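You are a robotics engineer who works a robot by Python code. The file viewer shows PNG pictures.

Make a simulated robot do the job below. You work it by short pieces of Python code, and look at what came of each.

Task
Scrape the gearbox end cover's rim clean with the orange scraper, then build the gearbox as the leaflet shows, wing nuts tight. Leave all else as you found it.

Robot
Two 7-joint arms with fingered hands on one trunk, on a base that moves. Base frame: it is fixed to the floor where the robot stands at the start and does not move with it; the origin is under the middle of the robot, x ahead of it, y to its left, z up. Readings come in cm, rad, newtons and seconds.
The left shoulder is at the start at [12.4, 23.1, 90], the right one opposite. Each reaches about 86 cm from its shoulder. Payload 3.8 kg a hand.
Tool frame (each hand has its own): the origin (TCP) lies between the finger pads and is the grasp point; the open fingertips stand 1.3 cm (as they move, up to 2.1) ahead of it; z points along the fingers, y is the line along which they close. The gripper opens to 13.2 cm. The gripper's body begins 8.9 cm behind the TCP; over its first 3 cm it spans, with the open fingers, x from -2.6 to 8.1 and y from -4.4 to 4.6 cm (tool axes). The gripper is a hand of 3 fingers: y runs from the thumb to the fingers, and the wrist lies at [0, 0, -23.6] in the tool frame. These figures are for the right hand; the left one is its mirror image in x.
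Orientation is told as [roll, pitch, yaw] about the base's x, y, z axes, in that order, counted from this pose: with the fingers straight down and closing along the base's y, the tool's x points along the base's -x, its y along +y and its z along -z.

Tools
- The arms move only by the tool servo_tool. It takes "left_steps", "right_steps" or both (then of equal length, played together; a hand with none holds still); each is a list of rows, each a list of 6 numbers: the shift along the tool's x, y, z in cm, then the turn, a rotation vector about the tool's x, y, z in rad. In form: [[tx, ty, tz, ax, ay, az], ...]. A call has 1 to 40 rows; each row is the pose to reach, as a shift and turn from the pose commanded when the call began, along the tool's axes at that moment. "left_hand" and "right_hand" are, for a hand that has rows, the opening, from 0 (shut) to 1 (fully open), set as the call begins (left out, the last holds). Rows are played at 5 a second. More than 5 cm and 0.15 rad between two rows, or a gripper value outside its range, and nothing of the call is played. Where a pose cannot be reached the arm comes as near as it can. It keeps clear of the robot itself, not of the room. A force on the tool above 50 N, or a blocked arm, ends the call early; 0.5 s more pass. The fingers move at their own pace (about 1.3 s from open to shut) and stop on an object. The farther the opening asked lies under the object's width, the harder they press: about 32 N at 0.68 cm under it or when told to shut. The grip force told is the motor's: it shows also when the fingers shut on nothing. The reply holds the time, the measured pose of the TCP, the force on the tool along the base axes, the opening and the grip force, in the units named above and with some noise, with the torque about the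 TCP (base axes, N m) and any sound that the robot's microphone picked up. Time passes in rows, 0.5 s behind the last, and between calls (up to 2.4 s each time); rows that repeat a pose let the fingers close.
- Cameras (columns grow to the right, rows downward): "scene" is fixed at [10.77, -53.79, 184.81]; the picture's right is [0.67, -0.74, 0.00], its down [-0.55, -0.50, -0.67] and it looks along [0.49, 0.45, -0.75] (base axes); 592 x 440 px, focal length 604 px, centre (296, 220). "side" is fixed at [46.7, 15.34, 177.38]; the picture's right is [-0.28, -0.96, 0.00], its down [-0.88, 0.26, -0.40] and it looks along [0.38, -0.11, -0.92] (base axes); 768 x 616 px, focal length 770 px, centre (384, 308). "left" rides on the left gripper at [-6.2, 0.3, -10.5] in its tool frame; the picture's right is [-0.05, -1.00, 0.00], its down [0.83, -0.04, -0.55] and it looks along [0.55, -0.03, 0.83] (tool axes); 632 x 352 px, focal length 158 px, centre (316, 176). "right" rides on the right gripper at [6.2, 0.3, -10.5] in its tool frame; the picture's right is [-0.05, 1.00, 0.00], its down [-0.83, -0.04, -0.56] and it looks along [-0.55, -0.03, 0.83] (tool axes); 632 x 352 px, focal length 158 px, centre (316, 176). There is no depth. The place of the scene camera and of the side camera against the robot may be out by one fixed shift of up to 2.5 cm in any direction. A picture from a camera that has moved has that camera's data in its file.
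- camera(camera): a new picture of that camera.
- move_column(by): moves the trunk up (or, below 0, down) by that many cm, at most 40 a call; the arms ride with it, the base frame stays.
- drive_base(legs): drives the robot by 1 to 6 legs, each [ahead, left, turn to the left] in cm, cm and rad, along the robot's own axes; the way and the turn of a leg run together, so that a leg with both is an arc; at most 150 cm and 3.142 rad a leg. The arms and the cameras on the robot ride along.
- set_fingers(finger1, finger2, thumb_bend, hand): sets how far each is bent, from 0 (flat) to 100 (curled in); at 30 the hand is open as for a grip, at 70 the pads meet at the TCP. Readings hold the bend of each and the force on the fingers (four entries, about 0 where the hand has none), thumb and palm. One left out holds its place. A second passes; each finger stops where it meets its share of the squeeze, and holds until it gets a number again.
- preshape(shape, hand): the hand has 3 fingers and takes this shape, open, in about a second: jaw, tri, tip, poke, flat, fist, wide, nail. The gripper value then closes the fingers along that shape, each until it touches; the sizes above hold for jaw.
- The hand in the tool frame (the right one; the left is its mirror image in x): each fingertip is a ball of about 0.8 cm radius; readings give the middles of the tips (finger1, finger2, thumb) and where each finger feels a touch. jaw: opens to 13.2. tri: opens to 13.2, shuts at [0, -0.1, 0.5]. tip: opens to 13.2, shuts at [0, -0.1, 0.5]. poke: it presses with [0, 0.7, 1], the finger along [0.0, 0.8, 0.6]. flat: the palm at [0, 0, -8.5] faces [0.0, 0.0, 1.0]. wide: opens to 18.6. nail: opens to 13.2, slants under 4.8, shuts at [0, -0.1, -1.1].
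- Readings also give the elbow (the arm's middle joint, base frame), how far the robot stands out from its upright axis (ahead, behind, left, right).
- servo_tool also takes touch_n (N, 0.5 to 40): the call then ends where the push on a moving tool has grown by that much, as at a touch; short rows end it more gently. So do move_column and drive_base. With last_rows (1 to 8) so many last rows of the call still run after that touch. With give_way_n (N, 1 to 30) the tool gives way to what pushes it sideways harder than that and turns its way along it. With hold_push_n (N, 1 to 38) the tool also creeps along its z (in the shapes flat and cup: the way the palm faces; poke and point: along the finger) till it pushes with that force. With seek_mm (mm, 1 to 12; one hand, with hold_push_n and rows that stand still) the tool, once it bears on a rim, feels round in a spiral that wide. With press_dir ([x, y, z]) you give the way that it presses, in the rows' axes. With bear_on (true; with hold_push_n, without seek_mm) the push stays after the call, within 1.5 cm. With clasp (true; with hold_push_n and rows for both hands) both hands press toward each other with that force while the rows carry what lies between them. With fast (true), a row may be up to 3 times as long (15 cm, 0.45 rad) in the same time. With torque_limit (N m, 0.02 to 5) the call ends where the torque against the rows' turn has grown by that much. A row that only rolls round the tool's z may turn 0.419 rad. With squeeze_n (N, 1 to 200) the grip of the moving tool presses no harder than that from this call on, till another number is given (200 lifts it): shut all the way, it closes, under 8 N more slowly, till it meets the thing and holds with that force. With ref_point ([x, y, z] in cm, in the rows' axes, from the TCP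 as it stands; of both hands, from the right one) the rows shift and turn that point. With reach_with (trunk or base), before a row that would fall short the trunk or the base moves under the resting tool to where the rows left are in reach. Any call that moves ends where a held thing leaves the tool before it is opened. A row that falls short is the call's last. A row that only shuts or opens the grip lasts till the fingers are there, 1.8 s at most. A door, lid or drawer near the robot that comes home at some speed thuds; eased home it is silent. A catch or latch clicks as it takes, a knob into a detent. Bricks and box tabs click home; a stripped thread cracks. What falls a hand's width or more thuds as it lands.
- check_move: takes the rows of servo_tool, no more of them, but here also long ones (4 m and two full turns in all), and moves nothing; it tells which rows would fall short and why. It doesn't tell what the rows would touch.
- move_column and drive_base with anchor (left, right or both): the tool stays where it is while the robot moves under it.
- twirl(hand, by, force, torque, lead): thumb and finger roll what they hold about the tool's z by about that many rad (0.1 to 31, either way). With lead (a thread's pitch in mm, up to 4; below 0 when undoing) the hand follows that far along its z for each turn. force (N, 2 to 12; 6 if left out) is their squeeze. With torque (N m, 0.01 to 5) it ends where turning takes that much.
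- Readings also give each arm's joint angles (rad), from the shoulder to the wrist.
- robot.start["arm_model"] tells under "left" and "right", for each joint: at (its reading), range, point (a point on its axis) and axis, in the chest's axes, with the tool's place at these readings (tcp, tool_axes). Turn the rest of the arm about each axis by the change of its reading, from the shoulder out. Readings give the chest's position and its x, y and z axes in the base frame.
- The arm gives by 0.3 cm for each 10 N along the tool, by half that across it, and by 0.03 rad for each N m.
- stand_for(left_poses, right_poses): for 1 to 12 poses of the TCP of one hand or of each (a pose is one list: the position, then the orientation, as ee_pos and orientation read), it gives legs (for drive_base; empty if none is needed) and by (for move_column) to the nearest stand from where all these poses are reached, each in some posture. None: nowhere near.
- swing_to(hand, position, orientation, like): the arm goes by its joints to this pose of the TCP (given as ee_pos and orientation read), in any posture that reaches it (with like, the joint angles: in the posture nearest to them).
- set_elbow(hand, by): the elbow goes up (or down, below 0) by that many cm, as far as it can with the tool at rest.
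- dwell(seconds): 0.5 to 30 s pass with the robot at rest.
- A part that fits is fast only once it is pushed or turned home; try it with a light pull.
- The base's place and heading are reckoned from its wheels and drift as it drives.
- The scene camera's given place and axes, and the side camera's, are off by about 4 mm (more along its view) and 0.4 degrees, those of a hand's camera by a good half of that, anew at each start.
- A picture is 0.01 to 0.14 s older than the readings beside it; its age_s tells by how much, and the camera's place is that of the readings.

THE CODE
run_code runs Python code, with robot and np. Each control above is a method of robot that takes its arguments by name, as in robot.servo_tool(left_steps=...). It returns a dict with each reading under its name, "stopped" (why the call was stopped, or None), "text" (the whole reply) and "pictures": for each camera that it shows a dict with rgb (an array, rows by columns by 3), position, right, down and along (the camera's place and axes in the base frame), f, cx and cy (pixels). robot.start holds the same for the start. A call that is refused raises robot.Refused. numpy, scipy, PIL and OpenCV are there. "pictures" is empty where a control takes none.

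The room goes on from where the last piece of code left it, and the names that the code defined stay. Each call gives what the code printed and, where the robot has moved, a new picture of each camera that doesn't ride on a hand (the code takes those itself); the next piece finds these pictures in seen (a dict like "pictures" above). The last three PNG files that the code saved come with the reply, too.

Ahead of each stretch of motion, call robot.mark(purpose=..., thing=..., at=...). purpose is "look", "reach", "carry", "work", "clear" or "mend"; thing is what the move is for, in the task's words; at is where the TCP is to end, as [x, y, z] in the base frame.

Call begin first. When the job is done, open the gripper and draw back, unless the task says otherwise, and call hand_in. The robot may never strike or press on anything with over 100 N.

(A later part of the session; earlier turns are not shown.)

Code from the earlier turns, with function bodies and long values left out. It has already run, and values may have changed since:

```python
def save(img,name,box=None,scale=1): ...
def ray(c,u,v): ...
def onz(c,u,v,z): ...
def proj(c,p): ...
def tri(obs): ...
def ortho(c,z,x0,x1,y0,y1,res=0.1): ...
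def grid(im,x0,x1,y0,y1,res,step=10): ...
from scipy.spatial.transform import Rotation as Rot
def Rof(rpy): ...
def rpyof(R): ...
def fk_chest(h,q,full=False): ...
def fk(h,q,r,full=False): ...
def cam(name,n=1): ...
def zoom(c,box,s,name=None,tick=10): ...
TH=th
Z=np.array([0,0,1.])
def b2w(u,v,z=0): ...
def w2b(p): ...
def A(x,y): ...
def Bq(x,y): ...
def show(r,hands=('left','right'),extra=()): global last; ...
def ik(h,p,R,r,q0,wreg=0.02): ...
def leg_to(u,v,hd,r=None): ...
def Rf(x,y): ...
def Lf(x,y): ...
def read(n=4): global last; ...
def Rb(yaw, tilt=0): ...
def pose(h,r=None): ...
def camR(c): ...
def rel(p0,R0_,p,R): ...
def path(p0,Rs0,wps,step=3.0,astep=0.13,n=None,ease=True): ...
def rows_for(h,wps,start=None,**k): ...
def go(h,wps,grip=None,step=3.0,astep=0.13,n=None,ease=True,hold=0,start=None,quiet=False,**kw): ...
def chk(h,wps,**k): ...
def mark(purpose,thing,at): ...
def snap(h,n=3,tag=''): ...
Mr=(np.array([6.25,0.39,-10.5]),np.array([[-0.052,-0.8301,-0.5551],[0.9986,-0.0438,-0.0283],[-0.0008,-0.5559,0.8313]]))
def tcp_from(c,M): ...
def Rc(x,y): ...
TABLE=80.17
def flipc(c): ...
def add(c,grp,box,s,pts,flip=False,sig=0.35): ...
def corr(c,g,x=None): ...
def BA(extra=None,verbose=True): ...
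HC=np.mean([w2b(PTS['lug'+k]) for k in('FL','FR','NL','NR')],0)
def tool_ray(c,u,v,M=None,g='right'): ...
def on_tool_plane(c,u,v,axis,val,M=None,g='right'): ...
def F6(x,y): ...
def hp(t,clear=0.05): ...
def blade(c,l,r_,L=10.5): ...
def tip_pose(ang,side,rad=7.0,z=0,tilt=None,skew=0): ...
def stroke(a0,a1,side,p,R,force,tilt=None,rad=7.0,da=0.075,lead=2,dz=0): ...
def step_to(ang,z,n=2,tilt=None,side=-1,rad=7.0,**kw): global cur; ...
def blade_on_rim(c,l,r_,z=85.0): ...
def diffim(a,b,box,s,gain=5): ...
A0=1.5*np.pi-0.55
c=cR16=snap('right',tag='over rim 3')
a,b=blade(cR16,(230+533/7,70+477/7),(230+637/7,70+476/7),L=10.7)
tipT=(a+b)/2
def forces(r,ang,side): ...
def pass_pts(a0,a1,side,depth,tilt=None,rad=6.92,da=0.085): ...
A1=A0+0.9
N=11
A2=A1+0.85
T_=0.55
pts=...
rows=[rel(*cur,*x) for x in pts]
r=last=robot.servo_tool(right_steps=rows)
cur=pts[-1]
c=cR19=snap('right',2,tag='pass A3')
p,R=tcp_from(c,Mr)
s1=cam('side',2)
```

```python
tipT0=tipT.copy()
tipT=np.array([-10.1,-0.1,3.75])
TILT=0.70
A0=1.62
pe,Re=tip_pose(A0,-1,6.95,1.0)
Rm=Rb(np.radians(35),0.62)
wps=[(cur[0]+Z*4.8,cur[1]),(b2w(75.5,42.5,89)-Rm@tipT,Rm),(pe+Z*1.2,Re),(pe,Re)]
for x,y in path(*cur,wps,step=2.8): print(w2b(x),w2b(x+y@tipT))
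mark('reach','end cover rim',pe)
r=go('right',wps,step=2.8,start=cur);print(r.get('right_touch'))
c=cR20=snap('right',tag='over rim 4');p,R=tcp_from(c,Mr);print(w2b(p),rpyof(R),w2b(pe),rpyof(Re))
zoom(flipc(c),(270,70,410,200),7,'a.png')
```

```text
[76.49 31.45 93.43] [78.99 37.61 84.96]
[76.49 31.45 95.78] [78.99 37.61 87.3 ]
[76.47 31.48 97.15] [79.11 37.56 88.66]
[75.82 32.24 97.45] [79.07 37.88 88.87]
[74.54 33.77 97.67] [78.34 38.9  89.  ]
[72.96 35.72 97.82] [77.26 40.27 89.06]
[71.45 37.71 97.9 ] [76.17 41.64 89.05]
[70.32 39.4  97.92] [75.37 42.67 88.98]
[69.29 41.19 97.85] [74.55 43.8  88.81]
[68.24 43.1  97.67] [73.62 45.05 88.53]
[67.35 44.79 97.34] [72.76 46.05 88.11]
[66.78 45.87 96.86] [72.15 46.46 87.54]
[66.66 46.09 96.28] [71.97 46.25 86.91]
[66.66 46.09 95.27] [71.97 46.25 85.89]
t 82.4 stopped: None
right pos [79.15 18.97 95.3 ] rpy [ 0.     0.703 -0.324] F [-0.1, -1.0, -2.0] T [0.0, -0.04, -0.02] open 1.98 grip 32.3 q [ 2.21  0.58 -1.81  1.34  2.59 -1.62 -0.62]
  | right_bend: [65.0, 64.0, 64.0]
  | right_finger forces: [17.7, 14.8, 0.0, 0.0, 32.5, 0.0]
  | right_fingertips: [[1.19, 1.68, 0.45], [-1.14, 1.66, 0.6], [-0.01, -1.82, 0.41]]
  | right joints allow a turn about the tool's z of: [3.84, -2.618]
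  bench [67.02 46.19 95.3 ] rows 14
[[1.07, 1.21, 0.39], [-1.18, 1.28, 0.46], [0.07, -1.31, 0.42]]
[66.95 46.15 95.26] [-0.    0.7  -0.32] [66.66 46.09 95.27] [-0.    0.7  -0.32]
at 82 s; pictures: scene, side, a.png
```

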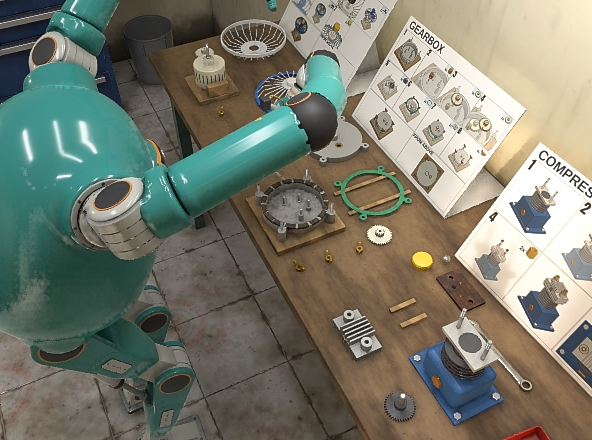

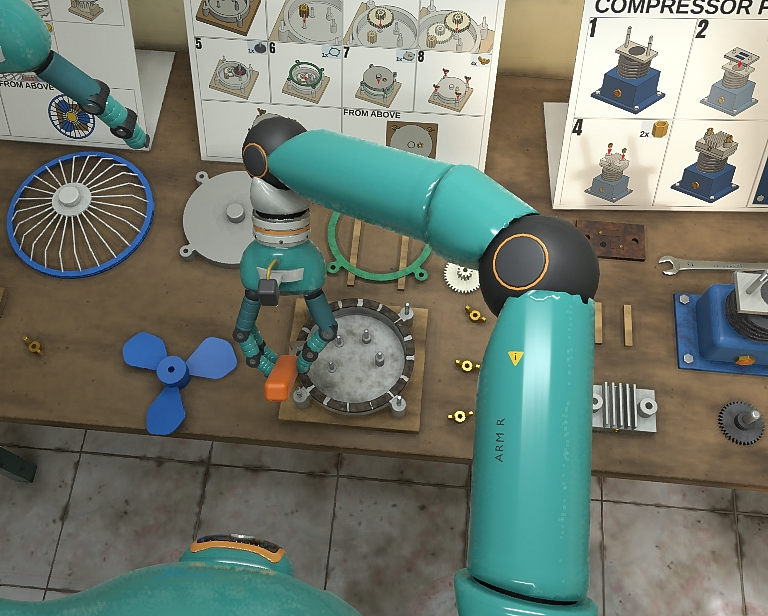

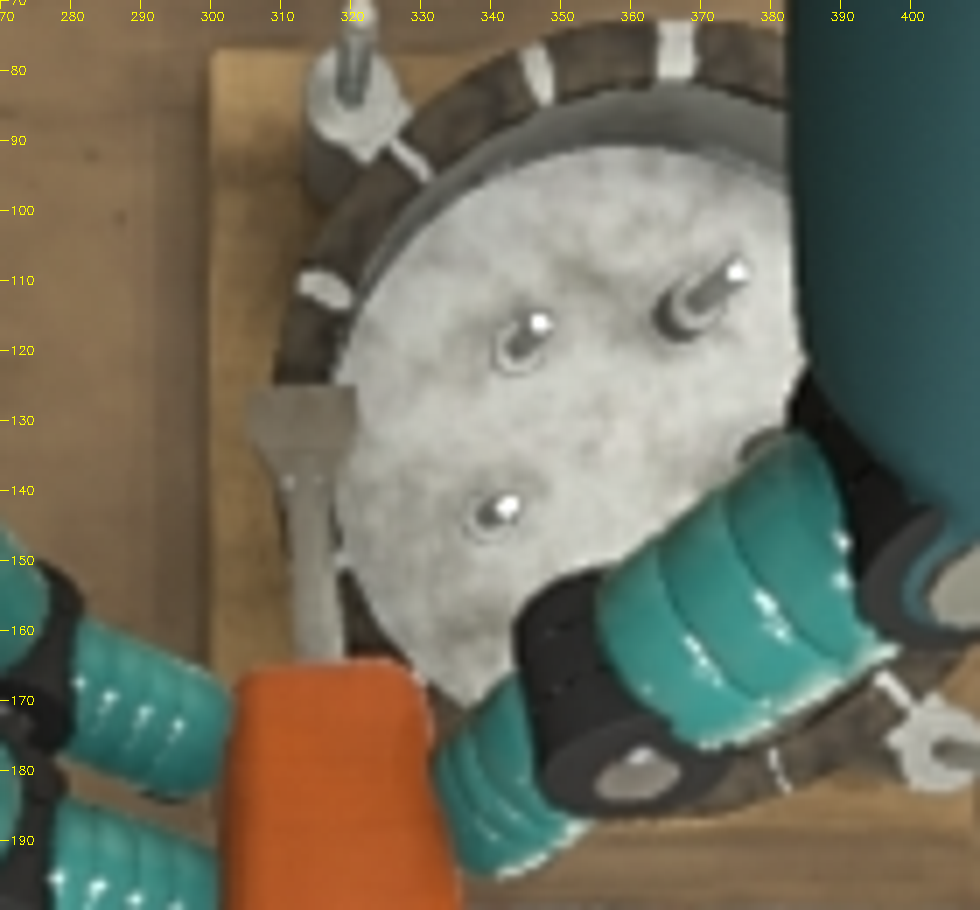

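```python
a,b=blade(cR20,(270+245/7,70+386/7),(270+357/7,70+385/7),L=10.7);tipT=(a+b)/2;print(a,b,w2b(p+R@tipT))
def firm_pass(a0,a1,side,start,force,tilt=None,depth=0.45,rad=6.95,da=0.07):
    global last
    pts=path(*start,[tip_pose(a0,side,rad,0.5,tilt)],step=1.2,astep=0.12,ease=False)+[tip_pose(a0,side,rad,0.0,tilt),tip_pose(a0+side*0.015,side,rad,-depth,tilt)]
    mark('reach','end cover rim',pts[-1][0])
    r=last=robot.servo_tool(right_steps=[rel(*start,*x) for x in pts]);forces(r,a0,side);cur=pts[-1]
    N=int(np.ceil(abs(a1-a0)/da))
    pts=[tip_pose(x,side,rad,-depth,tilt) for x in np.linspace(a0+side*0.015,a1,N+1)[1:]]
    mark('work','end cover rim',pts[-1][0])
    r=last=robot.servo_tool(right_steps=[rel(*cur,*x) for x in pts],hold_push_n=force,press_dir=[float(x) for x in cur[1].T@(-Z)]);forces(r,a1,side)
    c=snap('right',2,tag='firm');p,R=tcp_from(c,Mr);print('tip',w2b(p+R@tipT))
    return c,p,R
TILT=0.72
c,p,R=firm_pass(1.66,0.82,-1,(p,R),9.5)
zoom(flipc(c),(270,90,410,220),7,'a.png')
```

```text
[-10.35   0.94   3.11] [-10.34  -1.11   3.16] [72.81 46.33 86.18]
Fn 2.1 Ffwd -0.8 Fleft 0.1 Tpitch -0.130 None [[1.19, 1.68, 0.45], [-1.14, 1.66, 0.6], [-0.01, -1.82, 0.41]] [17.0, 16.4, 0.0, 0.1, 33.4, 0.0]
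Fn 2.6 Ffwd 0.1 Fleft 0.9 Tpitch -0.228 None [[1.19, 1.68, 0.45], [-1.14, 1.66, 0.6], [0.06, -1.87, 0.45]] [15.0, 17.8, 0.1, 0.1, 32.4, 0.0]
tip [77.07 44.67 83.45]
at 86 s; pictures: scene, side, a.png
```

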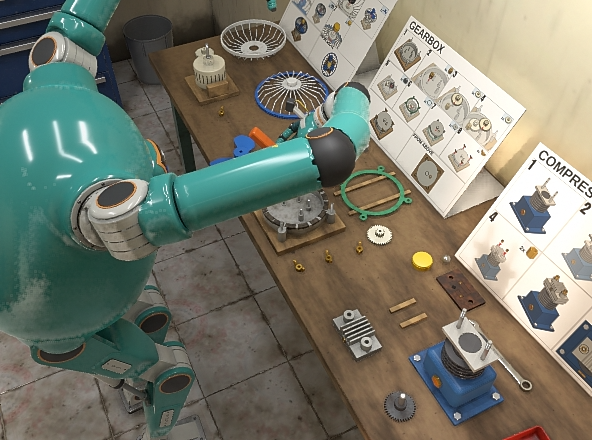

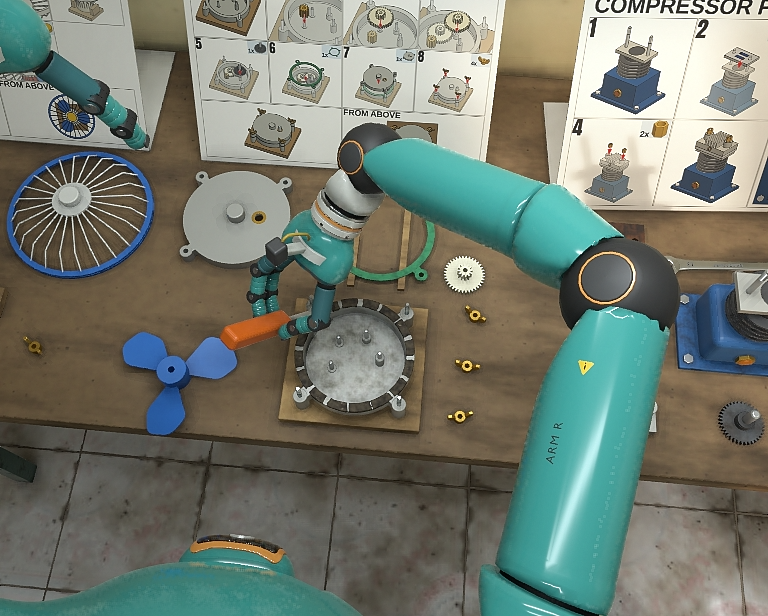

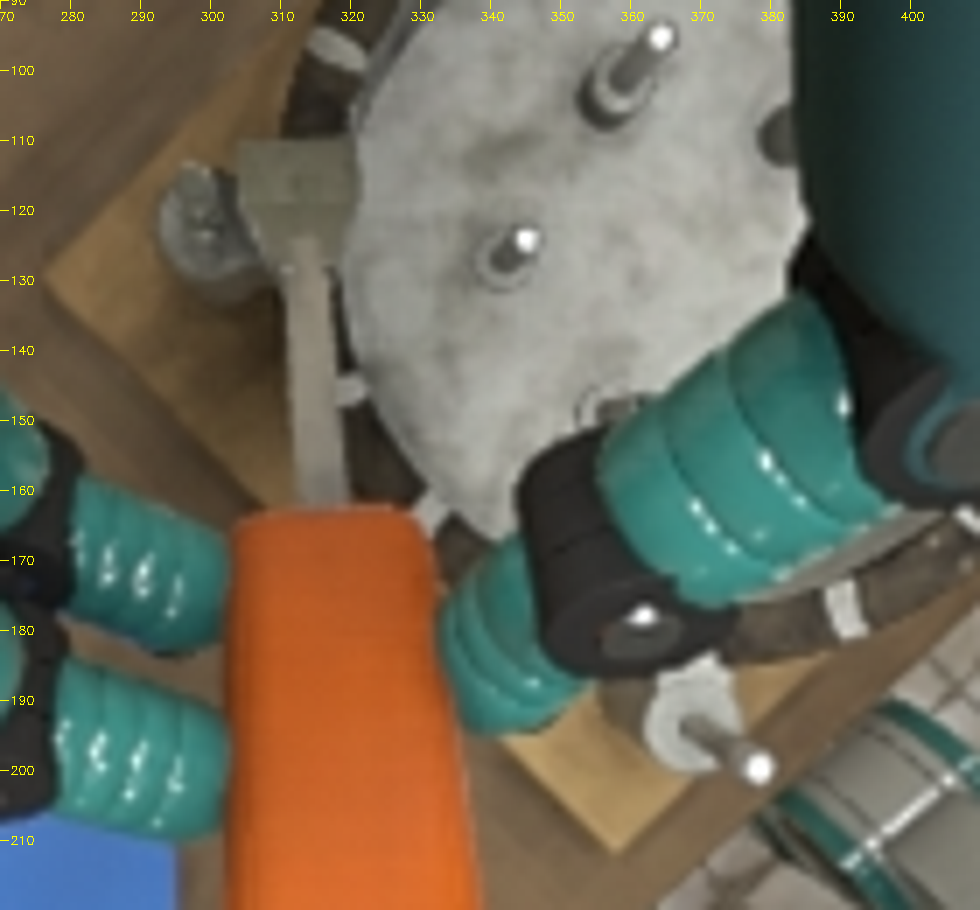

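```python
tipT=np.array([-10.55,-0.1,2.0])
yaw=np.radians(13)
Rp=Rb(yaw,-0.15);Pp=b2w(74.3,15.8,TABLE+1.55)
wps=[(p+Z*5.5,R),(b2w(72.5,34,96),Rb(np.radians(-20),0.3)),(b2w(73.5,19.5,89),Rb(np.radians(7),-0.06)),(Pp+Z*2.4,Rp),(Pp+Z*0.6,Rp)]
for x,y in path(p,R,wps,step=3): print(w2b(x),w2b(x+y@tipT),w2b(x+y@np.array([7.6,0,-0.7])))
mark('mend','orange scraper',Pp)
r=go('right',wps,step=3,start=(p,R))
c=snap('right',3,tag='pre down 3');p,R=tcp_from(c,Mr);print(w2b(p),rpyof(R),w2b(Pp))
zoom(flipc(c),(200,20,440,352),3,'a.png')
for (u,v) in ((381,60),(381,90),(383,120),(383,40)):
    print('thumb inner',on_tool_plane(c,632-u,352-v,0,0.0))
for (u,v) in ((254,50),(254,90),(254,120)):
    print('finger2 inner',on_tool_plane(c,632-u,352-v,0,-1.2))
```

```text
[72.89 48.61 93.99] [77.71 44.04 85.56] [69.01 52.19 99.51]
[72.89 48.61 96.77] [77.71 44.04 88.34] [ 69.01  52.19 102.28]
[72.88 48.56 98.1 ] [77.91 43.99 89.78] [ 68.86  52.12 103.52]
[72.81 47.1  97.94] [78.76 42.6  90.21] [ 68.15  50.55 102.9 ]
[72.69 44.16 97.59] [79.49 39.83 90.5 ] [ 67.43  47.43 102.05]
[72.56 40.45 97.1 ] [80.17 36.39 90.7 ] [ 66.77  43.48 101.04]
[72.48 36.69 96.52] [80.82 32.98 90.85] [66.21 39.41 99.91]
[72.51 33.57 95.9 ] [81.49 30.34 90.97] [65.82 35.89 98.74]
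[72.6  30.76 95.09] [82.12 28.28 90.78] [65.56 32.53 97.46]
[72.71 27.93 94.01] [82.66 26.25 90.36] [65.41 29.11 95.91]
[72.86 25.18 92.72] [83.14 24.32 89.73] [65.38 25.75 94.13]
[73.08 22.6  91.24] [83.57 22.59 88.94] [65.5  22.54 92.16]
[73.37 20.27 89.62] [83.95 21.15 88.01] [65.78 19.58 90.05]
[73.79 18.08 87.77] [84.36 19.61 86.69] [66.24 16.91 87.81]
[74.23 16.12 85.38] [84.75 18.18 84.76] [66.76 14.58 85.09]
[74.3  15.8  83.38] [84.78 18.12 82.97] [66.88 14.09 82.93]
[74.3  15.8  82.32] [84.78 18.12 81.92] [66.88 14.09 81.88]
t 90.3 stopped: None
right pos [ 75.15 -12.23  82.3 ] rpy [ 0.001 -0.145 -0.142] F [-0.6, -0.3, -0.5] T [0.01, -0.04, 0.0] open 2.01 grip 32.6 q [ 1.78  1.52 -1.73  2.04  1.48 -1.   -0.86]
  | right_bend: [65.0, 65.0, 64.0]
  | right_finger forces: [16.7, 14.3, 0.0, 0.1, 31.0, 0.0]
  | right_fingertips: [[1.16, 1.66, 0.45], [-1.14, 1.66, 0.6], [0.06, -1.87, 0.45]]
  | right joints allow a turn about the tool's z of: [3.84, -2.094]
  bench [74.52 15.64 82.3 ] rows 17
[74.49 15.68 82.15] [ 0.   -0.14 -0.14] [74.3  15.8  81.72]
thumb inner [ 0.   -2.17 -7.7 ]
thumb inner [ 0.   -2.54 -6.66]
thumb inner [ 0.   -3.14 -5.2 ]
thumb inner [ 0.   -2.05 -8.26]
finger2 inner [-1.2   2.42 -7.69]
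finger2 inner [-1.2   2.91 -6.18]
finger2 inner [-1.2   3.43 -4.57]
at 90 s; pictures: scene, side, a.png
```

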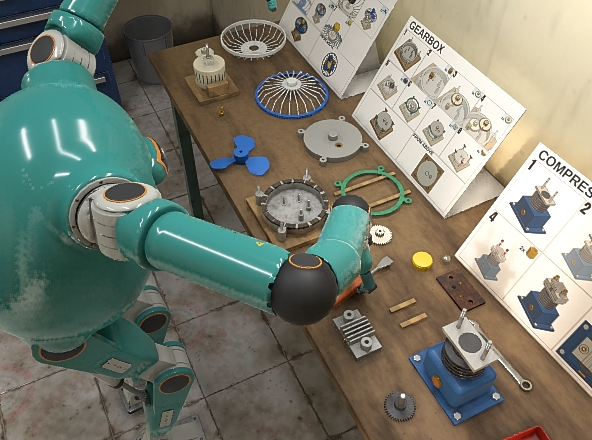

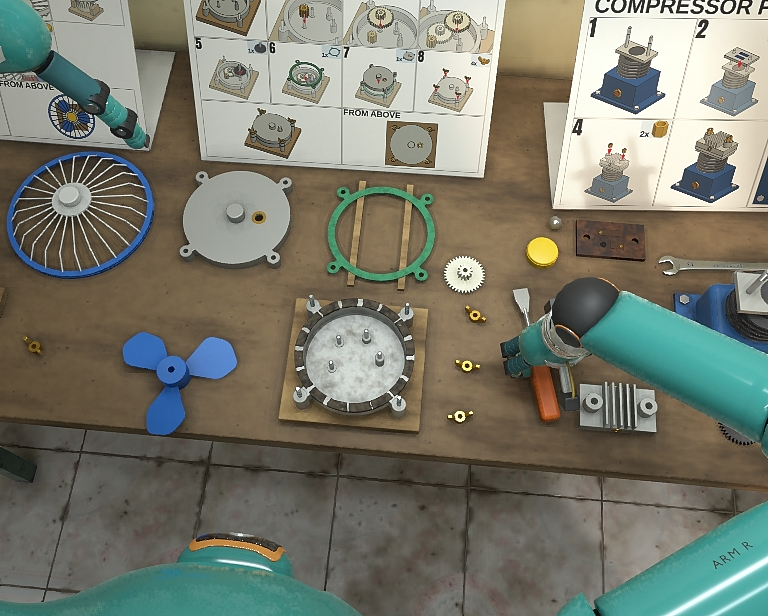

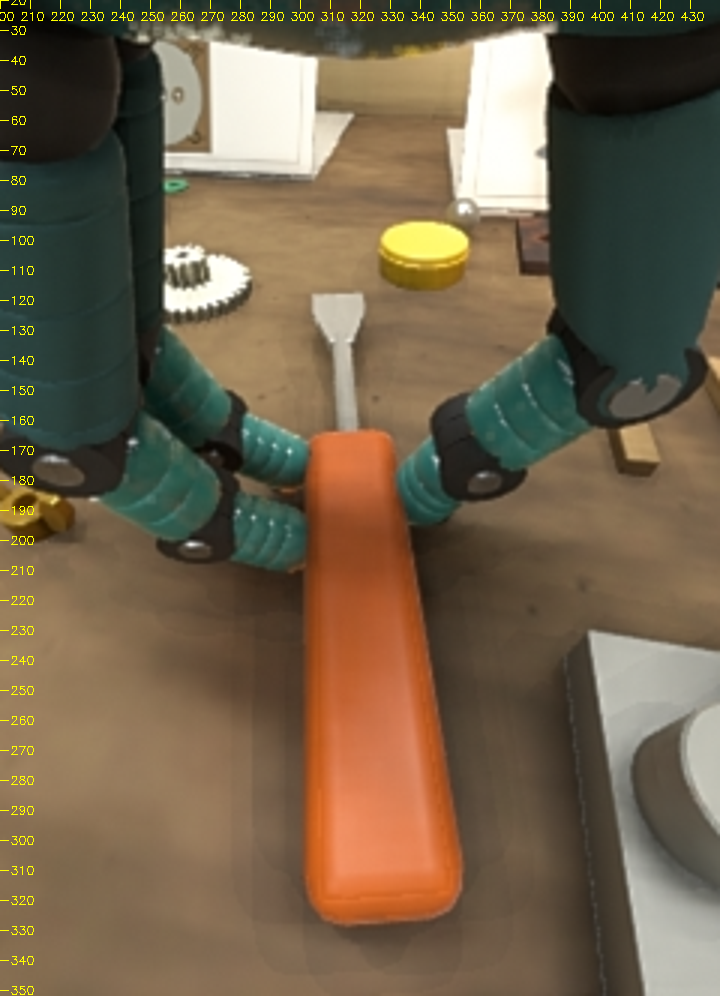

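```python
yaw=rpyof(R)[2]-TH
hd=b2w(np.cos(yaw+0.02),np.sin(yaw+0.02))
pa=(p-Z*0.5,R)
mark('mend','orange scraper',pa[0])
r=go('right',[pa],n=2,ease=False,start=(p,R))
G=p+hd*5.25;G[2]=TABLE+1.41
Rg=Rb(yaw+0.02,0)
pts=[pa,(pa[0]+Z*0.1,R)]+path(pa[0]+Z*0.1,R,[(G+Z*0.15-hd*1.0,Rg),(G,Rg)],step=1.6)
mark('mend','orange scraper',G)
r=robot.servo_tool(right_steps=[rel(*pa,*x) for x in pts],right_hand=0.27);show(r,('right',),extra=('right_fingertips','right_finger forces'))
c=cR21=snap('right',2,tag='at shank');p,R=tcp_from(c,Mr);print(w2b(p),rpyof(R),w2b(G))
zoom(flipc(c),(250,110,390,280),5,'a.png')
```

```text
t 90.9 stopped: None
right pos [ 75.26 -12.02  81.95] rpy [ 0.001 -0.145 -0.142] F [0.2, -0.7, 2.9] T [0.01, 0.05, 0.0] open 2.04 grip 31.8 q [ 1.78  1.51 -1.73  2.04  1.47 -1.   -0.86]
  | right_bend: [65.0, 65.0, 64.0]
  | right_finger forces: [18.1, 13.8, 0.1, 0.0, 32.6, 0.0]
  | right_fingertips: [[1.22, 1.62, 0.42], [-1.14, 1.66, 0.6], [0.06, -1.87, 0.45]]
  | right joints allow a turn about the tool's z of: [3.84, -2.094]
  bench [74.54 15.88 81.95] rows 2
t 94.5 stopped: None
right pos [ 80.22 -12.77  81.69] rpy [ 0.001 -0.007 -0.122] F [-0.6, -0.7, -0.2] T [0.0, 0.0, -0.02] open 3.46 grip 0.1 q [ 1.79  1.3  -1.69  1.71  1.67 -1.15 -1.05]
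  | right_finger forces: [0.0, 0.0, 0.1, 0.0, 0.1, 0.0]
  | right_fingertips: [[1.2, 2.63, 0.52], [-1.24, 2.58, 0.54], [-0.08, -2.67, 0.49]]
  | right joints allow a turn about the tool's z of: [4.014, -1.92]
[79.47 16.99 81.59] [-0.   -0.   -0.12] [79.58 16.97 81.58]
at 95 s; pictures: scene, side, a.png
```

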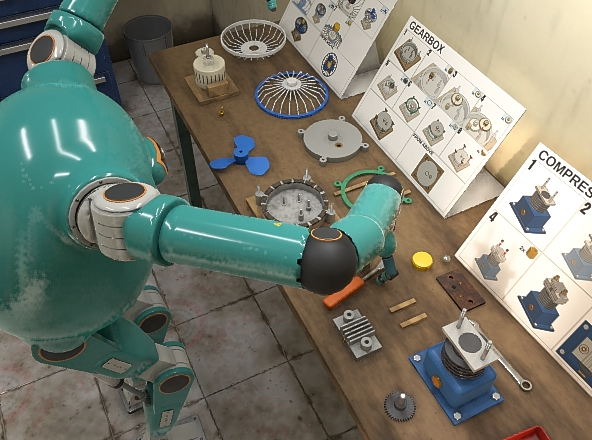

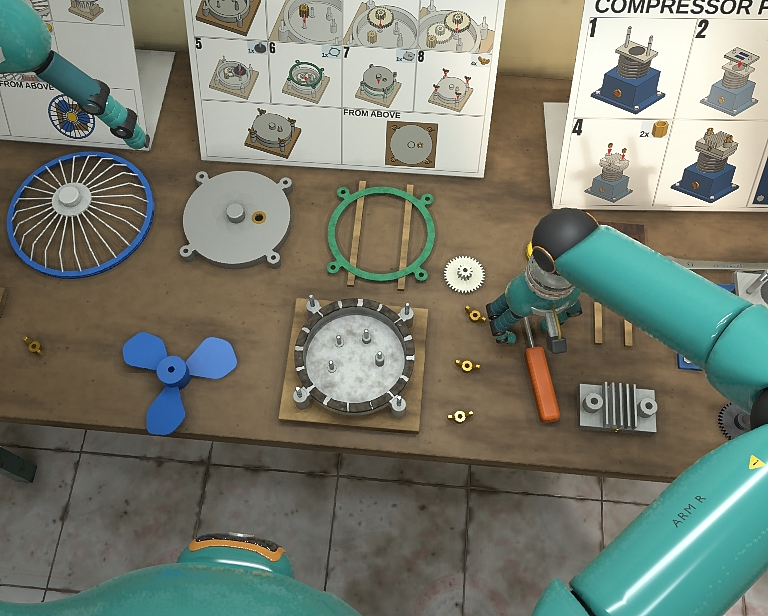

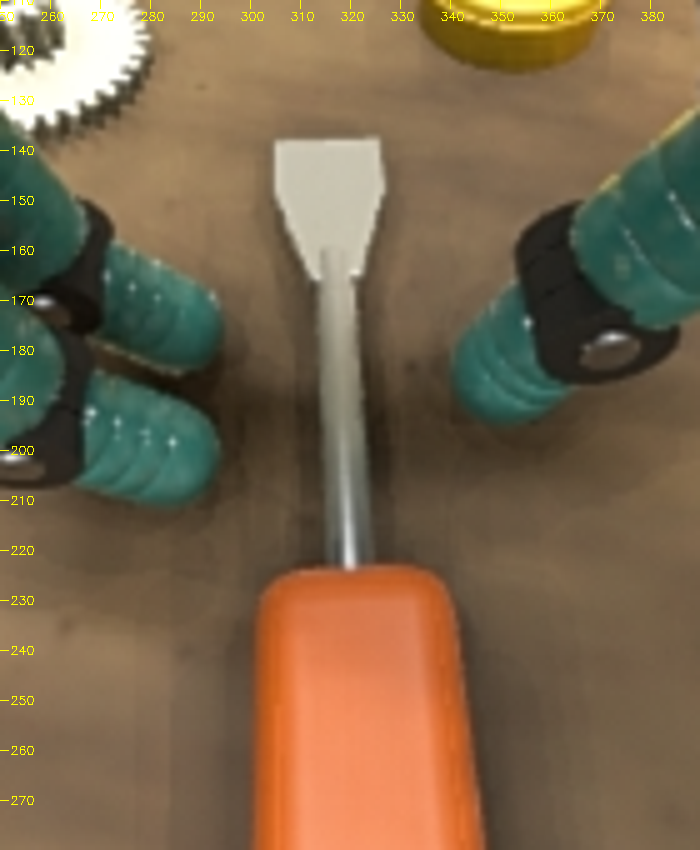

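```python
mark('mend','orange scraper',p+Z*1.5)
def upz(R,d): return [float(x) for x in np.r_[R.T@(Z*d),0,0,0]]
r=robot.servo_tool(right_steps=[[0]*6]*5+[upz(R,0.3),upz(R,0.9),upz(R,1.6)],right_hand=0.0,squeeze_n=20);show(r,('right',),extra=('right_fingertips','right_finger forces','touch'))
c=cR22=snap('right',3,tag='shank held');p,R=tcp_from(c,Mr);print(w2b(p),rpyof(R))
zoom(flipc(c),(250,110,390,352),4,'a.png')
```

```text
t 97.7 stopped: None
right pos [ 80.24 -12.81  83.2 ] rpy [ 0.001 -0.011 -0.124] F [-0.3, 0.2, -0.9] T [-0.01, -0.02, -0.02] open 0.19 grip 20.2 q [ 1.81  1.32 -1.67  1.73  1.69 -1.18 -1.05]
  | right_finger forces: [7.9, 9.7, 0.1, 0.1, 17.6, 0.1]
  | right_fingertips: [[1.19, 1.12, 0.52], [-1.13, 0.95, 0.47], [-0.07, -0.72, 0.29]]
  | right_touch: [[1.06, 0.43, 0.65], [-1.13, 0.51, 0.5], [-0.04, -0.03, 0.5]]
  | right joints allow a turn about the tool's z of: [4.014, -1.92]
[79.37 16.96 83.28] [-0.   -0.01 -0.12]
at 98 s; pictures: scene, side, a.png
```

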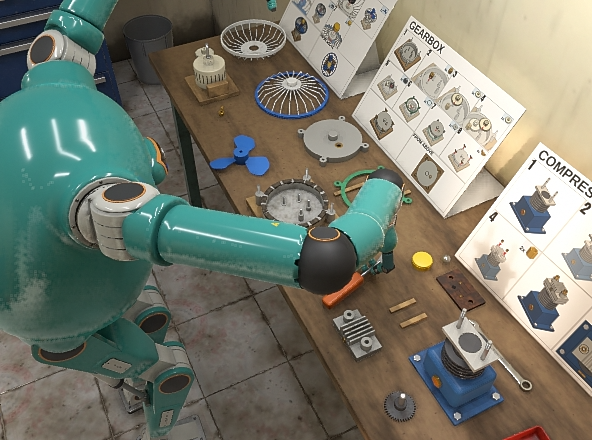

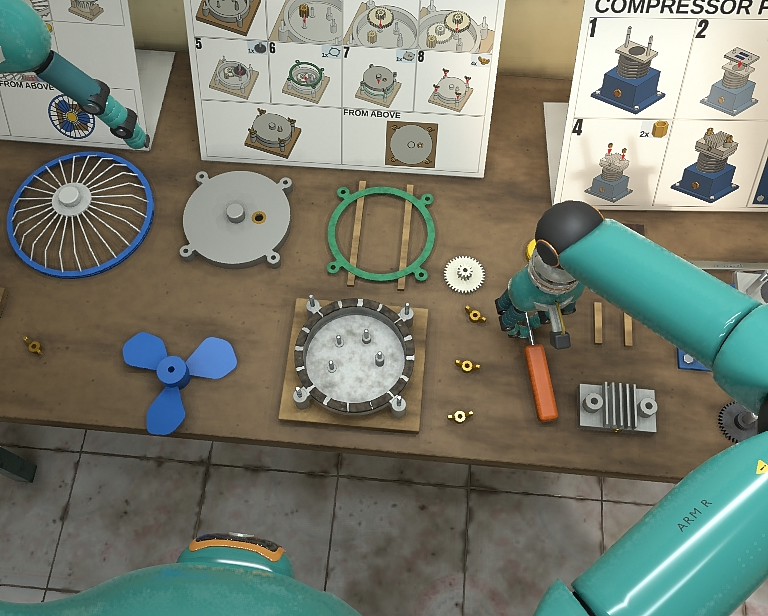

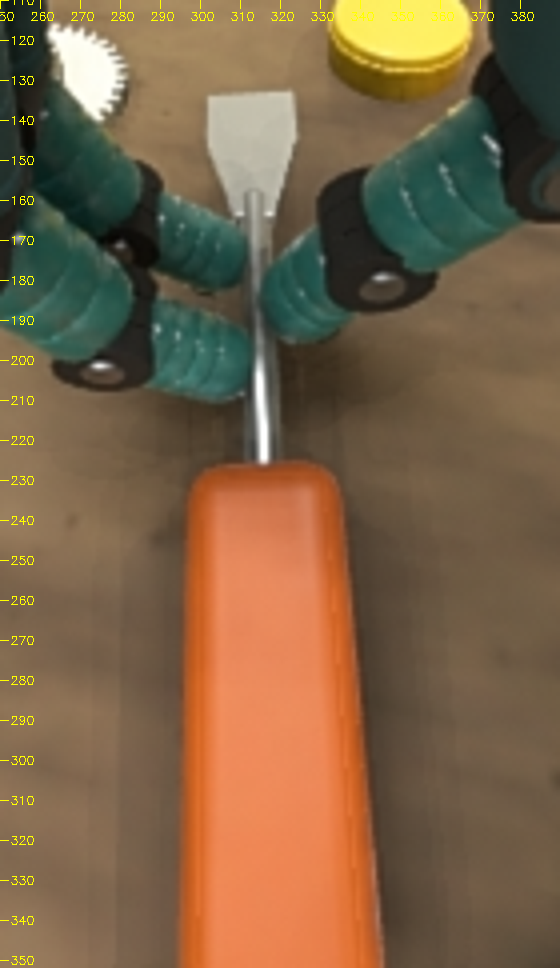

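```python
BETA=0.15
def RG(psi,slope,s=1,roll=0):
    h=b2w(np.cos(psi),np.sin(psi))
    z=h*np.cos(slope)-Z*np.sin(slope);y=s*(-h*np.sin(slope)-Z*np.cos(slope))
    return np.array([np.cross(y,z),y,z]).T@Rot.from_euler('z',roll).as_matrix()
def fake(du,dv,r=None):
    r=dict(r or last);r['chest position']=np.array(r['chest position'])+b2w(du,dv);return r
for s in (1,-1):
  tipG=np.array([0,-s*9.4*np.sin(BETA),0.45+9.4*np.cos(BETA)])
  for (du,dv) in ((0,0),(-8,-12)):
    rr=fake(du,dv);print('thumb',('up' if s==1 else 'down'),du,dv)
    q=np.array(last['left_joint angles'])
    for side,phis in ((-1,np.radians([130,90,45,0,-30,-60])),(1,np.radians([120,160,180,225,270,300]))):
        for phi in phis:
            psi=phi+side*np.pi/2;psi=(psi+np.pi)%(2*np.pi)-np.pi
            psi=np.clip(psi,np.radians(-130),np.radians(-5)) if psi<np.radians(100) else np.radians(-130)
            R_=RG(psi,np.radians(35)+BETA,s);tip=b2w(HC[0]+7*np.cos(phi),HC[1]+7*np.sin(phi),HC[2])
            q,e=ik('left',tip-R_@tipG,R_,rr,q);pts_=fk('left',q,rr,True)[2]
            print('  ',int(np.degrees(phi)),int(np.degrees(psi)),q,round(e,1),'elb',w2b(pts_[3]).round(0),'wr',w2b(pts_[5]).round(0))
```

```text
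thumb up 0 0
   130 -5 [ 2.02  0.28 -1.61  2.49 -2.24  2.01  2.52] 0.0 elb [ 67.  63. 115.] wr [ 43.  47. 107.]
   90 -5 [ 2.03  0.46 -1.66  2.48 -2.32  1.86  2.39] 0.0 elb [ 68.  68. 117.] wr [ 47.  49. 107.]
   45 -45 [ 2.11  1.12 -1.95  2.46 -2.73  0.79  1.61] 0.0 elb [ 61.  88. 122.] wr [ 59.  62. 107.]
   0 -90 [ 2.32  0.89 -2.32  1.71 -2.86 -0.48  1.32] 0.0 elb [ 63.  80. 127.] wr [ 79.  64. 107.]
   -29 -119 [ 2.19  0.49 -2.37  0.98 -2.86 -1.21  1.14] 0.0 elb [ 67.  69. 121.] wr [ 91.  58. 107.]
   -59 -130 [ 2.15  0.33 -2.38  0.76 -2.86 -1.39  1.1 ] 0.0 elb [ 67.  64. 118.] wr [ 92.  53. 107.]
   119 -130 [ 2.36  0.68 -2.55  1.43 -2.86 -1.15  0.84] 0.0 elb [ 65.  74. 127.] wr [ 85.  65. 107.]
   160 -109 [ 2.49  0.84 -2.55  1.93 -2.67 -0.65  0.88] 0.0 elb [ 62.  78. 131.] wr [ 74.  65. 107.]
   180 -90 [ 2.38  1.05 -2.32  2.27 -2.53 -0.08  0.93] 0.0 elb [ 60.  85. 128.] wr [ 65.  64. 107.]
   225 -45 [ 2.73  0.3  -2.24  2.51 -2.86  0.98  2.68] 0.3 elb [ 58.  59. 135.] wr [ 50.  52. 107.]
   270 -5 [ 2.68  0.02 -1.88  2.   -1.9   1.23  2.57] 0.0 elb [ 56.  51. 130.] wr [ 47.  35. 107.]
   300 -5 [ 2.65  0.08 -1.95  1.98 -1.95  1.18  2.52] 0.0 elb [ 57.  53. 130.] wr [ 51.  35. 107.]
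thumb up -8 -12
   130 -5 [ 2.79  0.31 -2.5   2.51 -2.52  0.98  3.  ] 3.4 elb [ 49.  48. 136.] wr [ 45.  44. 107.]
   90 -5 [ 2.69  0.55 -2.57  2.51 -2.68  1.02  2.84] 0.9 elb [ 52.  56. 135.] wr [ 48.  48. 107.]
   45 -45 [ 2.36  1.35 -2.4   2.2  -2.86  0.24  1.57] 0.0 elb [ 47.  81. 127.] wr [ 59.  62. 107.]
   0 -90 [ 2.22  0.94 -2.44  1.3  -2.86 -0.9   1.22] 0.0 elb [ 55.  71. 124.] wr [ 79.  64. 107.]
   -29 -119 [ 1.89  0.43 -2.43  0.19 -2.86 -1.74  1.1 ] 1.3 elb [ 60.  58. 110.] wr [ 89.  58. 107.]
   -59 -130 [ 1.92  0.35 -2.46  0.19 -2.86 -1.79  1.03] 2.4 elb [ 59.  56. 110.] wr [ 89.  53. 107.]
   119 -130 [ 2.04  0.67 -2.57  0.7  -2.86 -1.7   0.78] 2.5 elb [ 59.  65. 117.] wr [ 87.  65. 106.]
   160 -109 [ 2.3   0.98 -2.57  1.52 -2.86 -1.03  0.9 ] 2.0 elb [ 54.  72. 126.] wr [ 75.  65. 106.]
   180 -90 [ 2.43  1.19 -2.57  1.96 -2.86 -0.53  1.08] 0.6 elb [ 49.  77. 128.] wr [ 65.  64. 106.]
   225 -45 [ 2.25  1.13 -2.15  2.51 -2.86  0.74  1.77] 0.6 elb [ 52.  75. 125.] wr [ 50.  52. 107.]
   270 -5 [ 2.28  0.52 -1.88  2.26 -2.29  1.43  2.34] 0.0 elb [ 58.  56. 125.] wr [ 47.  35. 107.]
   300 -5 [ 2.27  0.58 -1.91  2.2  -2.32  1.34  2.26] 0.0 elb [ 58.  58. 125.] wr [ 51.  35. 107.]
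thumb down 0 0
   130 -5 [ 2.26  0.26 -1.73  2.49 -2.14  1.79 -0.46] 0.0 elb [ 65.  60. 122.] wr [ 43.  47. 107.]
   90 -5 [ 2.26  0.42 -1.81  2.48 -2.25  1.67 -0.58] 0.0 elb [ 66.  65. 123.] wr [ 47.  49. 107.]
   45 -45 [ 2.29  1.04 -2.17  2.45 -2.86  0.73 -1.3 ] 0.0 elb [ 61.  85. 126.] wr [ 59.  62. 107.]
   0 -90 [ 2.32  0.89 -2.32  1.71 -2.86 -0.48 -1.82] 0.0 elb [ 63.  80. 127.] wr [ 79.  64. 107.]
   -29 -119 [ 2.19  0.49 -2.37  0.98 -2.86 -1.21 -2.  ] 0.0 elb [ 67.  69. 121.] wr [ 91.  58. 107.]
   -59 -130 [ 2.15  0.33 -2.38  0.76 -2.86 -1.39 -2.04] 0.0 elb [ 67.  64. 118.] wr [ 92.  53. 107.]
   119 -130 [ 2.36  0.68 -2.55  1.43 -2.86 -1.15 -2.3 ] 0.0 elb [ 65.  74. 127.] wr [ 85.  65. 107.]
   160 -109 [ 2.49  0.84 -2.55  1.93 -2.67 -0.65 -2.26] 0.0 elb [ 62.  78. 131.] wr [ 74.  65. 107.]
   180 -90 [ 2.38  1.05 -2.32  2.27 -2.53 -0.08 -2.21] 0.0 elb [ 60.  85. 128.] wr [ 65.  64. 107.]
   225 -45 [ 2.73  0.3  -2.24  2.51 -2.86  0.98 -0.46] 0.3 elb [ 58.  59. 135.] wr [ 50.  52. 107.]
   270 -5 [ 2.68  0.02 -1.88  2.   -1.9   1.23 -0.57] 0.0 elb [ 56.  51. 130.] wr [ 47.  35. 107.]
   300 -5 [ 2.65  0.08 -1.94  1.98 -1.95  1.18 -0.62] 0.0 elb [ 57.  53. 130.] wr [ 51.  35. 107.]
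thumb down -8 -12
   130 -5 [ 1.25  0.74 -1.03  2.51 -2.73  2.01 -1.64] 3.9 elb [53. 72. 98.] wr [ 46.  44. 107.]
   90 -5 [ 0.95  0.67 -0.67  2.51 -2.86  1.96 -2.05] 1.0 elb [47. 73. 91.] wr [ 48.  48. 107.]
   45 -45 [ 0.76  0.96 -0.25  2.19 -2.08  1.23 -3.  ] 0.0 elb [41. 82. 95.] wr [ 59.  62. 107.]
   0 -90 [ 2.22  0.94 -2.44  1.3  -2.86 -0.9  -1.92] 0.0 elb [ 55.  71. 124.] wr [ 79.  64. 107.]
   -29 -119 [ 1.89  0.43 -2.43  0.19 -2.86 -1.74 -2.04] 1.3 elb [ 60.  58. 110.] wr [ 89.  58. 107.]
   -59 -130 [ 1.92  0.35 -2.46  0.19 -2.86 -1.79 -2.12] 2.4 elb [ 59.  56. 110.] wr [ 89.  53. 107.]
   119 -130 [ 2.04  0.67 -2.57  0.69 -2.86 -1.7  -2.37] 2.5 elb [ 59.  65. 117.] wr [ 87.  65. 106.]
   160 -109 [ 2.3   0.98 -2.57  1.52 -2.86 -1.03 -2.24] 2.0 elb [ 54.  72. 126.] wr [ 75.  65. 105.]
   180 -90 [ 2.43  1.19 -2.57  1.96 -2.86 -0.53 -2.07] 0.6 elb [ 49.  77. 128.] wr [ 65.  64. 106.]
   225 -45 [ 2.25  1.13 -2.15  2.51 -2.86  0.74 -1.37] 0.6 elb [ 52.  75. 125.] wr [ 50.  52. 107.]
   270 -5 [ 2.28  0.52 -1.88  2.26 -2.29  1.43 -0.8 ] 0.0 elb [ 58.  56. 125.] wr [ 47.  35. 107.]
   300 -5 [ 2.27  0.58 -1.91  2.2  -2.32  1.34 -0.89] 0.0 elb [ 58.  58. 125.] wr [ 51.  35. 107.]
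at 98 s; pictures: none, as the robot has not moved
```

```python
tipG=np.array([0,-9.4*np.sin(BETA),0.45+9.4*np.cos(BETA)])
def g_pose(phi,psi,theta=0.61,z=0,rad=7.0):
    R_=RG(psi,theta+BETA,1);tip=b2w(HC[0]+rad*np.cos(phi),HC[1]+rad*np.sin(phi),HC[2]+z)
    return tip-R_@tipG,R_
pL,RL=pose('left')
HO_psi=np.radians(-90);HO_sl=np.radians(30)
HOp=b2w(70,40,97)      # left TCP at the handover
HOR=RG(HO_psi,HO_sl+0.1)
pre=(HOp-HOR[:,2]*12,HOR)
def chk_seq(h,poses,start=None):
    p0,R_0=start or pose(h)
    r=robot.check_move(**{h+'_steps':[rel(p0,R_0,*x) for x in poses]});print(r['text'])
chk_seq('left',[pre,(HOp,HOR)])
for name,seq in (('CW',[(130,-10),(110,-10),(90,-15),(65,-25),(45,-45),(20,-70),(0,-90),(-25,-115),(-50,-125)]),('CCW',[(130,-125),(160,-110),(180,-90),(205,-65),(225,-45),(250,-25),(270,-20),(300,-10)])):
    print(name);chk_seq('left',[pre,(HOp,HOR)]+[g_pose(np.radians(a),np.radians(b)) for a,b in seq])
```

```text
every row is in reach
left fingertips at the last pose, as now bent (base frame): [[82.2, 15.3, 90.7], [80.0, 16.2, 90.7], [78.0, 7.7, 102.8]]
CW
left hand would fall short: row 3, 4, 5, 6, 7 (row 3: joint 4 at its end (1 is at the shoulder); short by 8.0 cm and 0.855 rad; another posture of the arm reaches the last pose; with reach_with the robot looks for a place from which the rows are in reach)
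left fingertips at the last pose, as now bent (base frame): [[95.2, 10.1, 84.9], [93.8, 12.1, 84.9], [86.0, 5.4, 95.7]]
CCW
left hand would fall short: row 6, 7, 8, 9, 10 (row 6: joint 4 at its end (1 is at the shoulder); short by 0.9 cm and 0.087 rad; another posture of the arm reaches the last pose; with reach_with the robot looks for a place from which the rows are in reach)
left fingertips at the last pose, as now bent (base frame): [[72.4, 11.3, 84.9], [71.1, 9.3, 84.9], [80.5, 5.0, 95.7]]
at 98 s; pictures: scene, side
```

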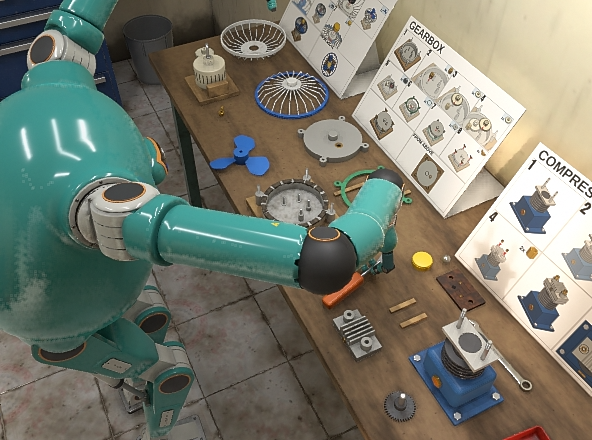

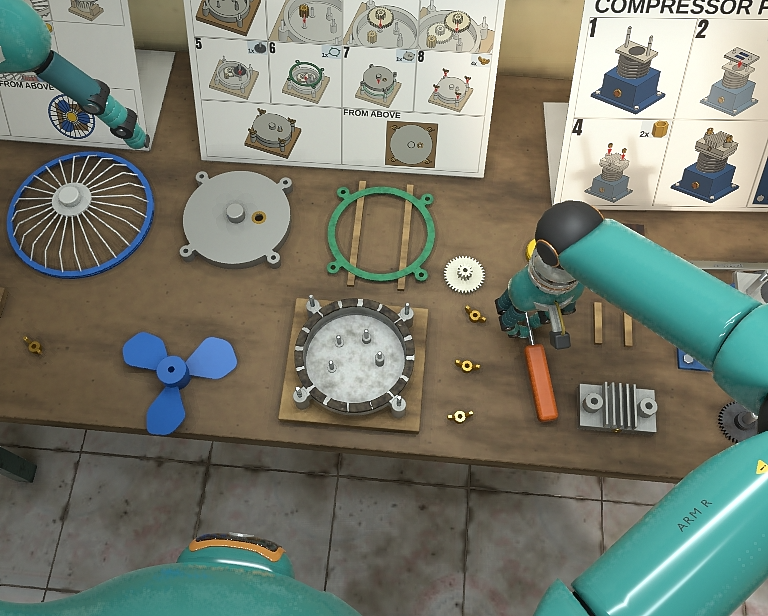

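```python
def both(wl,wr,sl=None,sr=None,step=3.0,**kw):
    sl=sl or pose('left');sr=sr or pose('right')
    n=max(len(path(*sl,wl,step=step)),len(path(*sr,wr,step=step)))
    while True:
        a=path(*sl,wl,n=n);b=path(*sr,wr,n=n)
        if len(a)==len(b)==n: break
        n=max(len(a),len(b))
    return dict(left_steps=[rel(*sl,*x) for x in a],right_steps=[rel(*sr,*x) for x in b])
d=RG(HO_psi,HO_sl)[:,2]
RR=Rb(HO_psi,HO_sl+0.07);PR=HOp+d*4.35-RR[:,2]*0.45
wr=[(p+Z*8,Rb(np.radians(5),0.0)),(b2w(74,27,95),Rb(np.radians(-50),0.32)),(PR,RR)]
pre=(HOp-d*12.5,RG(HO_psi,HO_sl+0.04))
wl=[pre]
a=both(wl,wr,sr=(p,R))
for x,y in path(p,R,wr): print(w2b(x),w2b(x+y@np.array([-5.5,0,0])),w2b(x+y@np.array([13,0,1.4])))
print(robot.check_move(**a)['text'])
```

```text
[79.37 16.96 84.5 ] [84.73 18.18 84.55] [66.71 14.06 83.  ]
[79.37 16.96 87.14] [84.77 17.96 87.17] [66.59 14.59 85.66]
[79.37 16.96 90.07] [84.82 17.66 90.08] [66.48 15.3  88.64]
[79.36 16.98 91.51] [84.85 17.29 91.46] [66.36 16.25 90.23]
[79.13 17.37 92.3 ] [84.62 17.05 92.05] [66.1  18.16 91.51]
[78.66 18.21 92.99] [84.06 17.26 92.52] [65.79 20.5  92.71]
[78.01 19.38 93.57] [83.24 17.83 92.88] [65.48 23.14 93.81]
[77.22 20.8  94.05] [82.21 18.68 93.14] [65.24 25.97 94.81]
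[76.37 22.37 94.43] [81.05 19.71 93.31] [65.09 28.87 95.72]
[75.51 24.   94.71] [79.8  20.83 93.38] [65.11 31.72 96.51]
[74.69 25.58 94.9 ] [78.54 21.97 93.36] [65.33 34.41 97.2 ]
[73.99 27.02 95.  ] [77.34 23.02 93.27] [65.79 36.83 97.77]
[73.35 28.39 95.06] [76.2  24.12 93.1 ] [66.36 38.93 98.38]
[72.7 29.8 95.1] [75.02 25.32 92.91] [66.99 40.91 98.99]
[72.04 31.26 95.14] [73.81 26.64 92.73] [67.68 42.75 99.6 ]
[71.38 32.74 95.17] [72.58 28.07 92.53] [ 68.41  44.45 100.18]
[70.72 34.27 95.19] [71.35 29.61 92.34] [ 69.17  46.01 100.74]
[70.23 35.43 95.2 ] [70.43 30.83 92.19] [ 69.74  47.07 101.13]
[70.   35.98 95.2 ] [70.   31.42 92.12] [ 70.    47.54 101.31]
every row is in reach
left fingertips at the last pose, as now bent (base frame): [[86.0, 25.1, 96.7], [83.8, 25.9, 96.7], [82.1, 18.2, 109.4]]
right fingertips at the last pose, as now bent (base frame): [[79.9, 9.1, 95.5], [79.1, 7.3, 94.2], [77.8, 8.7, 95.0]]
at 98 s; pictures: scene, side
```

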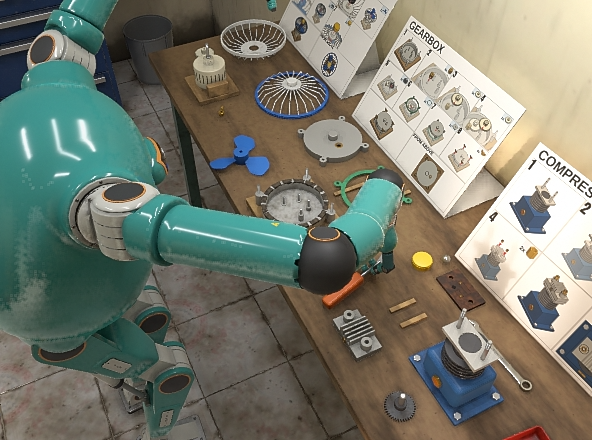

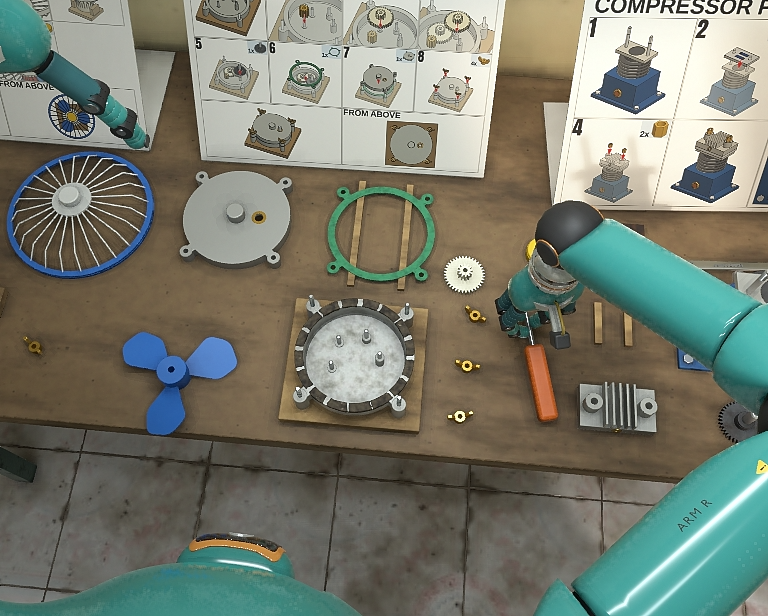

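```python
mark('mend','orange scraper',PR)
r=robot.servo_tool(**a,left_hand=0.36);show(r,extra=('fingertips','elbow'))
cHR=snap('right',3,tag='handover pre');cHL=snap('left',4,tag='handover pre')
zoom(flipc(cHR),(200,100,440,352),4,'a.png');zoom(cHL,(200,60,440,300),4,'b.png')
pL,RL=pose('left');print(RL.T@(cHL['position']-pL),np.array2string(RL.T@camR(cHL),precision=4))
```

```text
t 99.1 stopped: stopped in row 5 (right hand): the held thing left the tool; the commanded pose is now the measured one
left pos [ 92.48  30.93 120.79] rpy [-0.15  -0.003 -0.367] F [0.2, -0.3, 0.2] T [0.04, -0.03, 0.01] open 6.18 grip 0.1 q [ 2.47  1.17 -1.42  1.48 -0.93  1.81 -0.61]
right pos [ 80.4  -12.82  90.83] rpy [ 0.003  0.005 -0.273] F [-0.5, 0.5, 0.3] T [0.02, -0.01, 0.0] open 0.0 grip 20.0 q [ 1.94  1.37 -1.63  1.72  1.79 -1.34 -0.94]
  | left_fingertips: [[-1.13, 3.48, 0.65], [1.22, 3.51, 0.63], [0.06, -4.38, 0.48]]
  | left_elbow: [84.34, 60.2, 132.43]
  | right_fingertips: [[1.28, 0.48, 0.34], [-1.23, 0.46, 0.23], [-0.04, -0.01, 0.15]]
  | right_elbow: [52.14, -20.44, 120.43]
  | left joints allow a turn about the tool's z of: [2.443, -3.84]
  | right joints allow a turn about the tool's z of: [4.014, -2.094]
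  | heard: thud
  | stopped in row 5 (right hand): the held thing left the tool; the commanded pose is now the measured one
[ -6.25   0.35 -10.32] [[-0.0528  0.831   0.5538]
 [-0.9986 -0.0443 -0.0286]
 [ 0.0008 -0.5546  0.8321]]
at 99 s; pictures: scene, side, a.png, b.png
```

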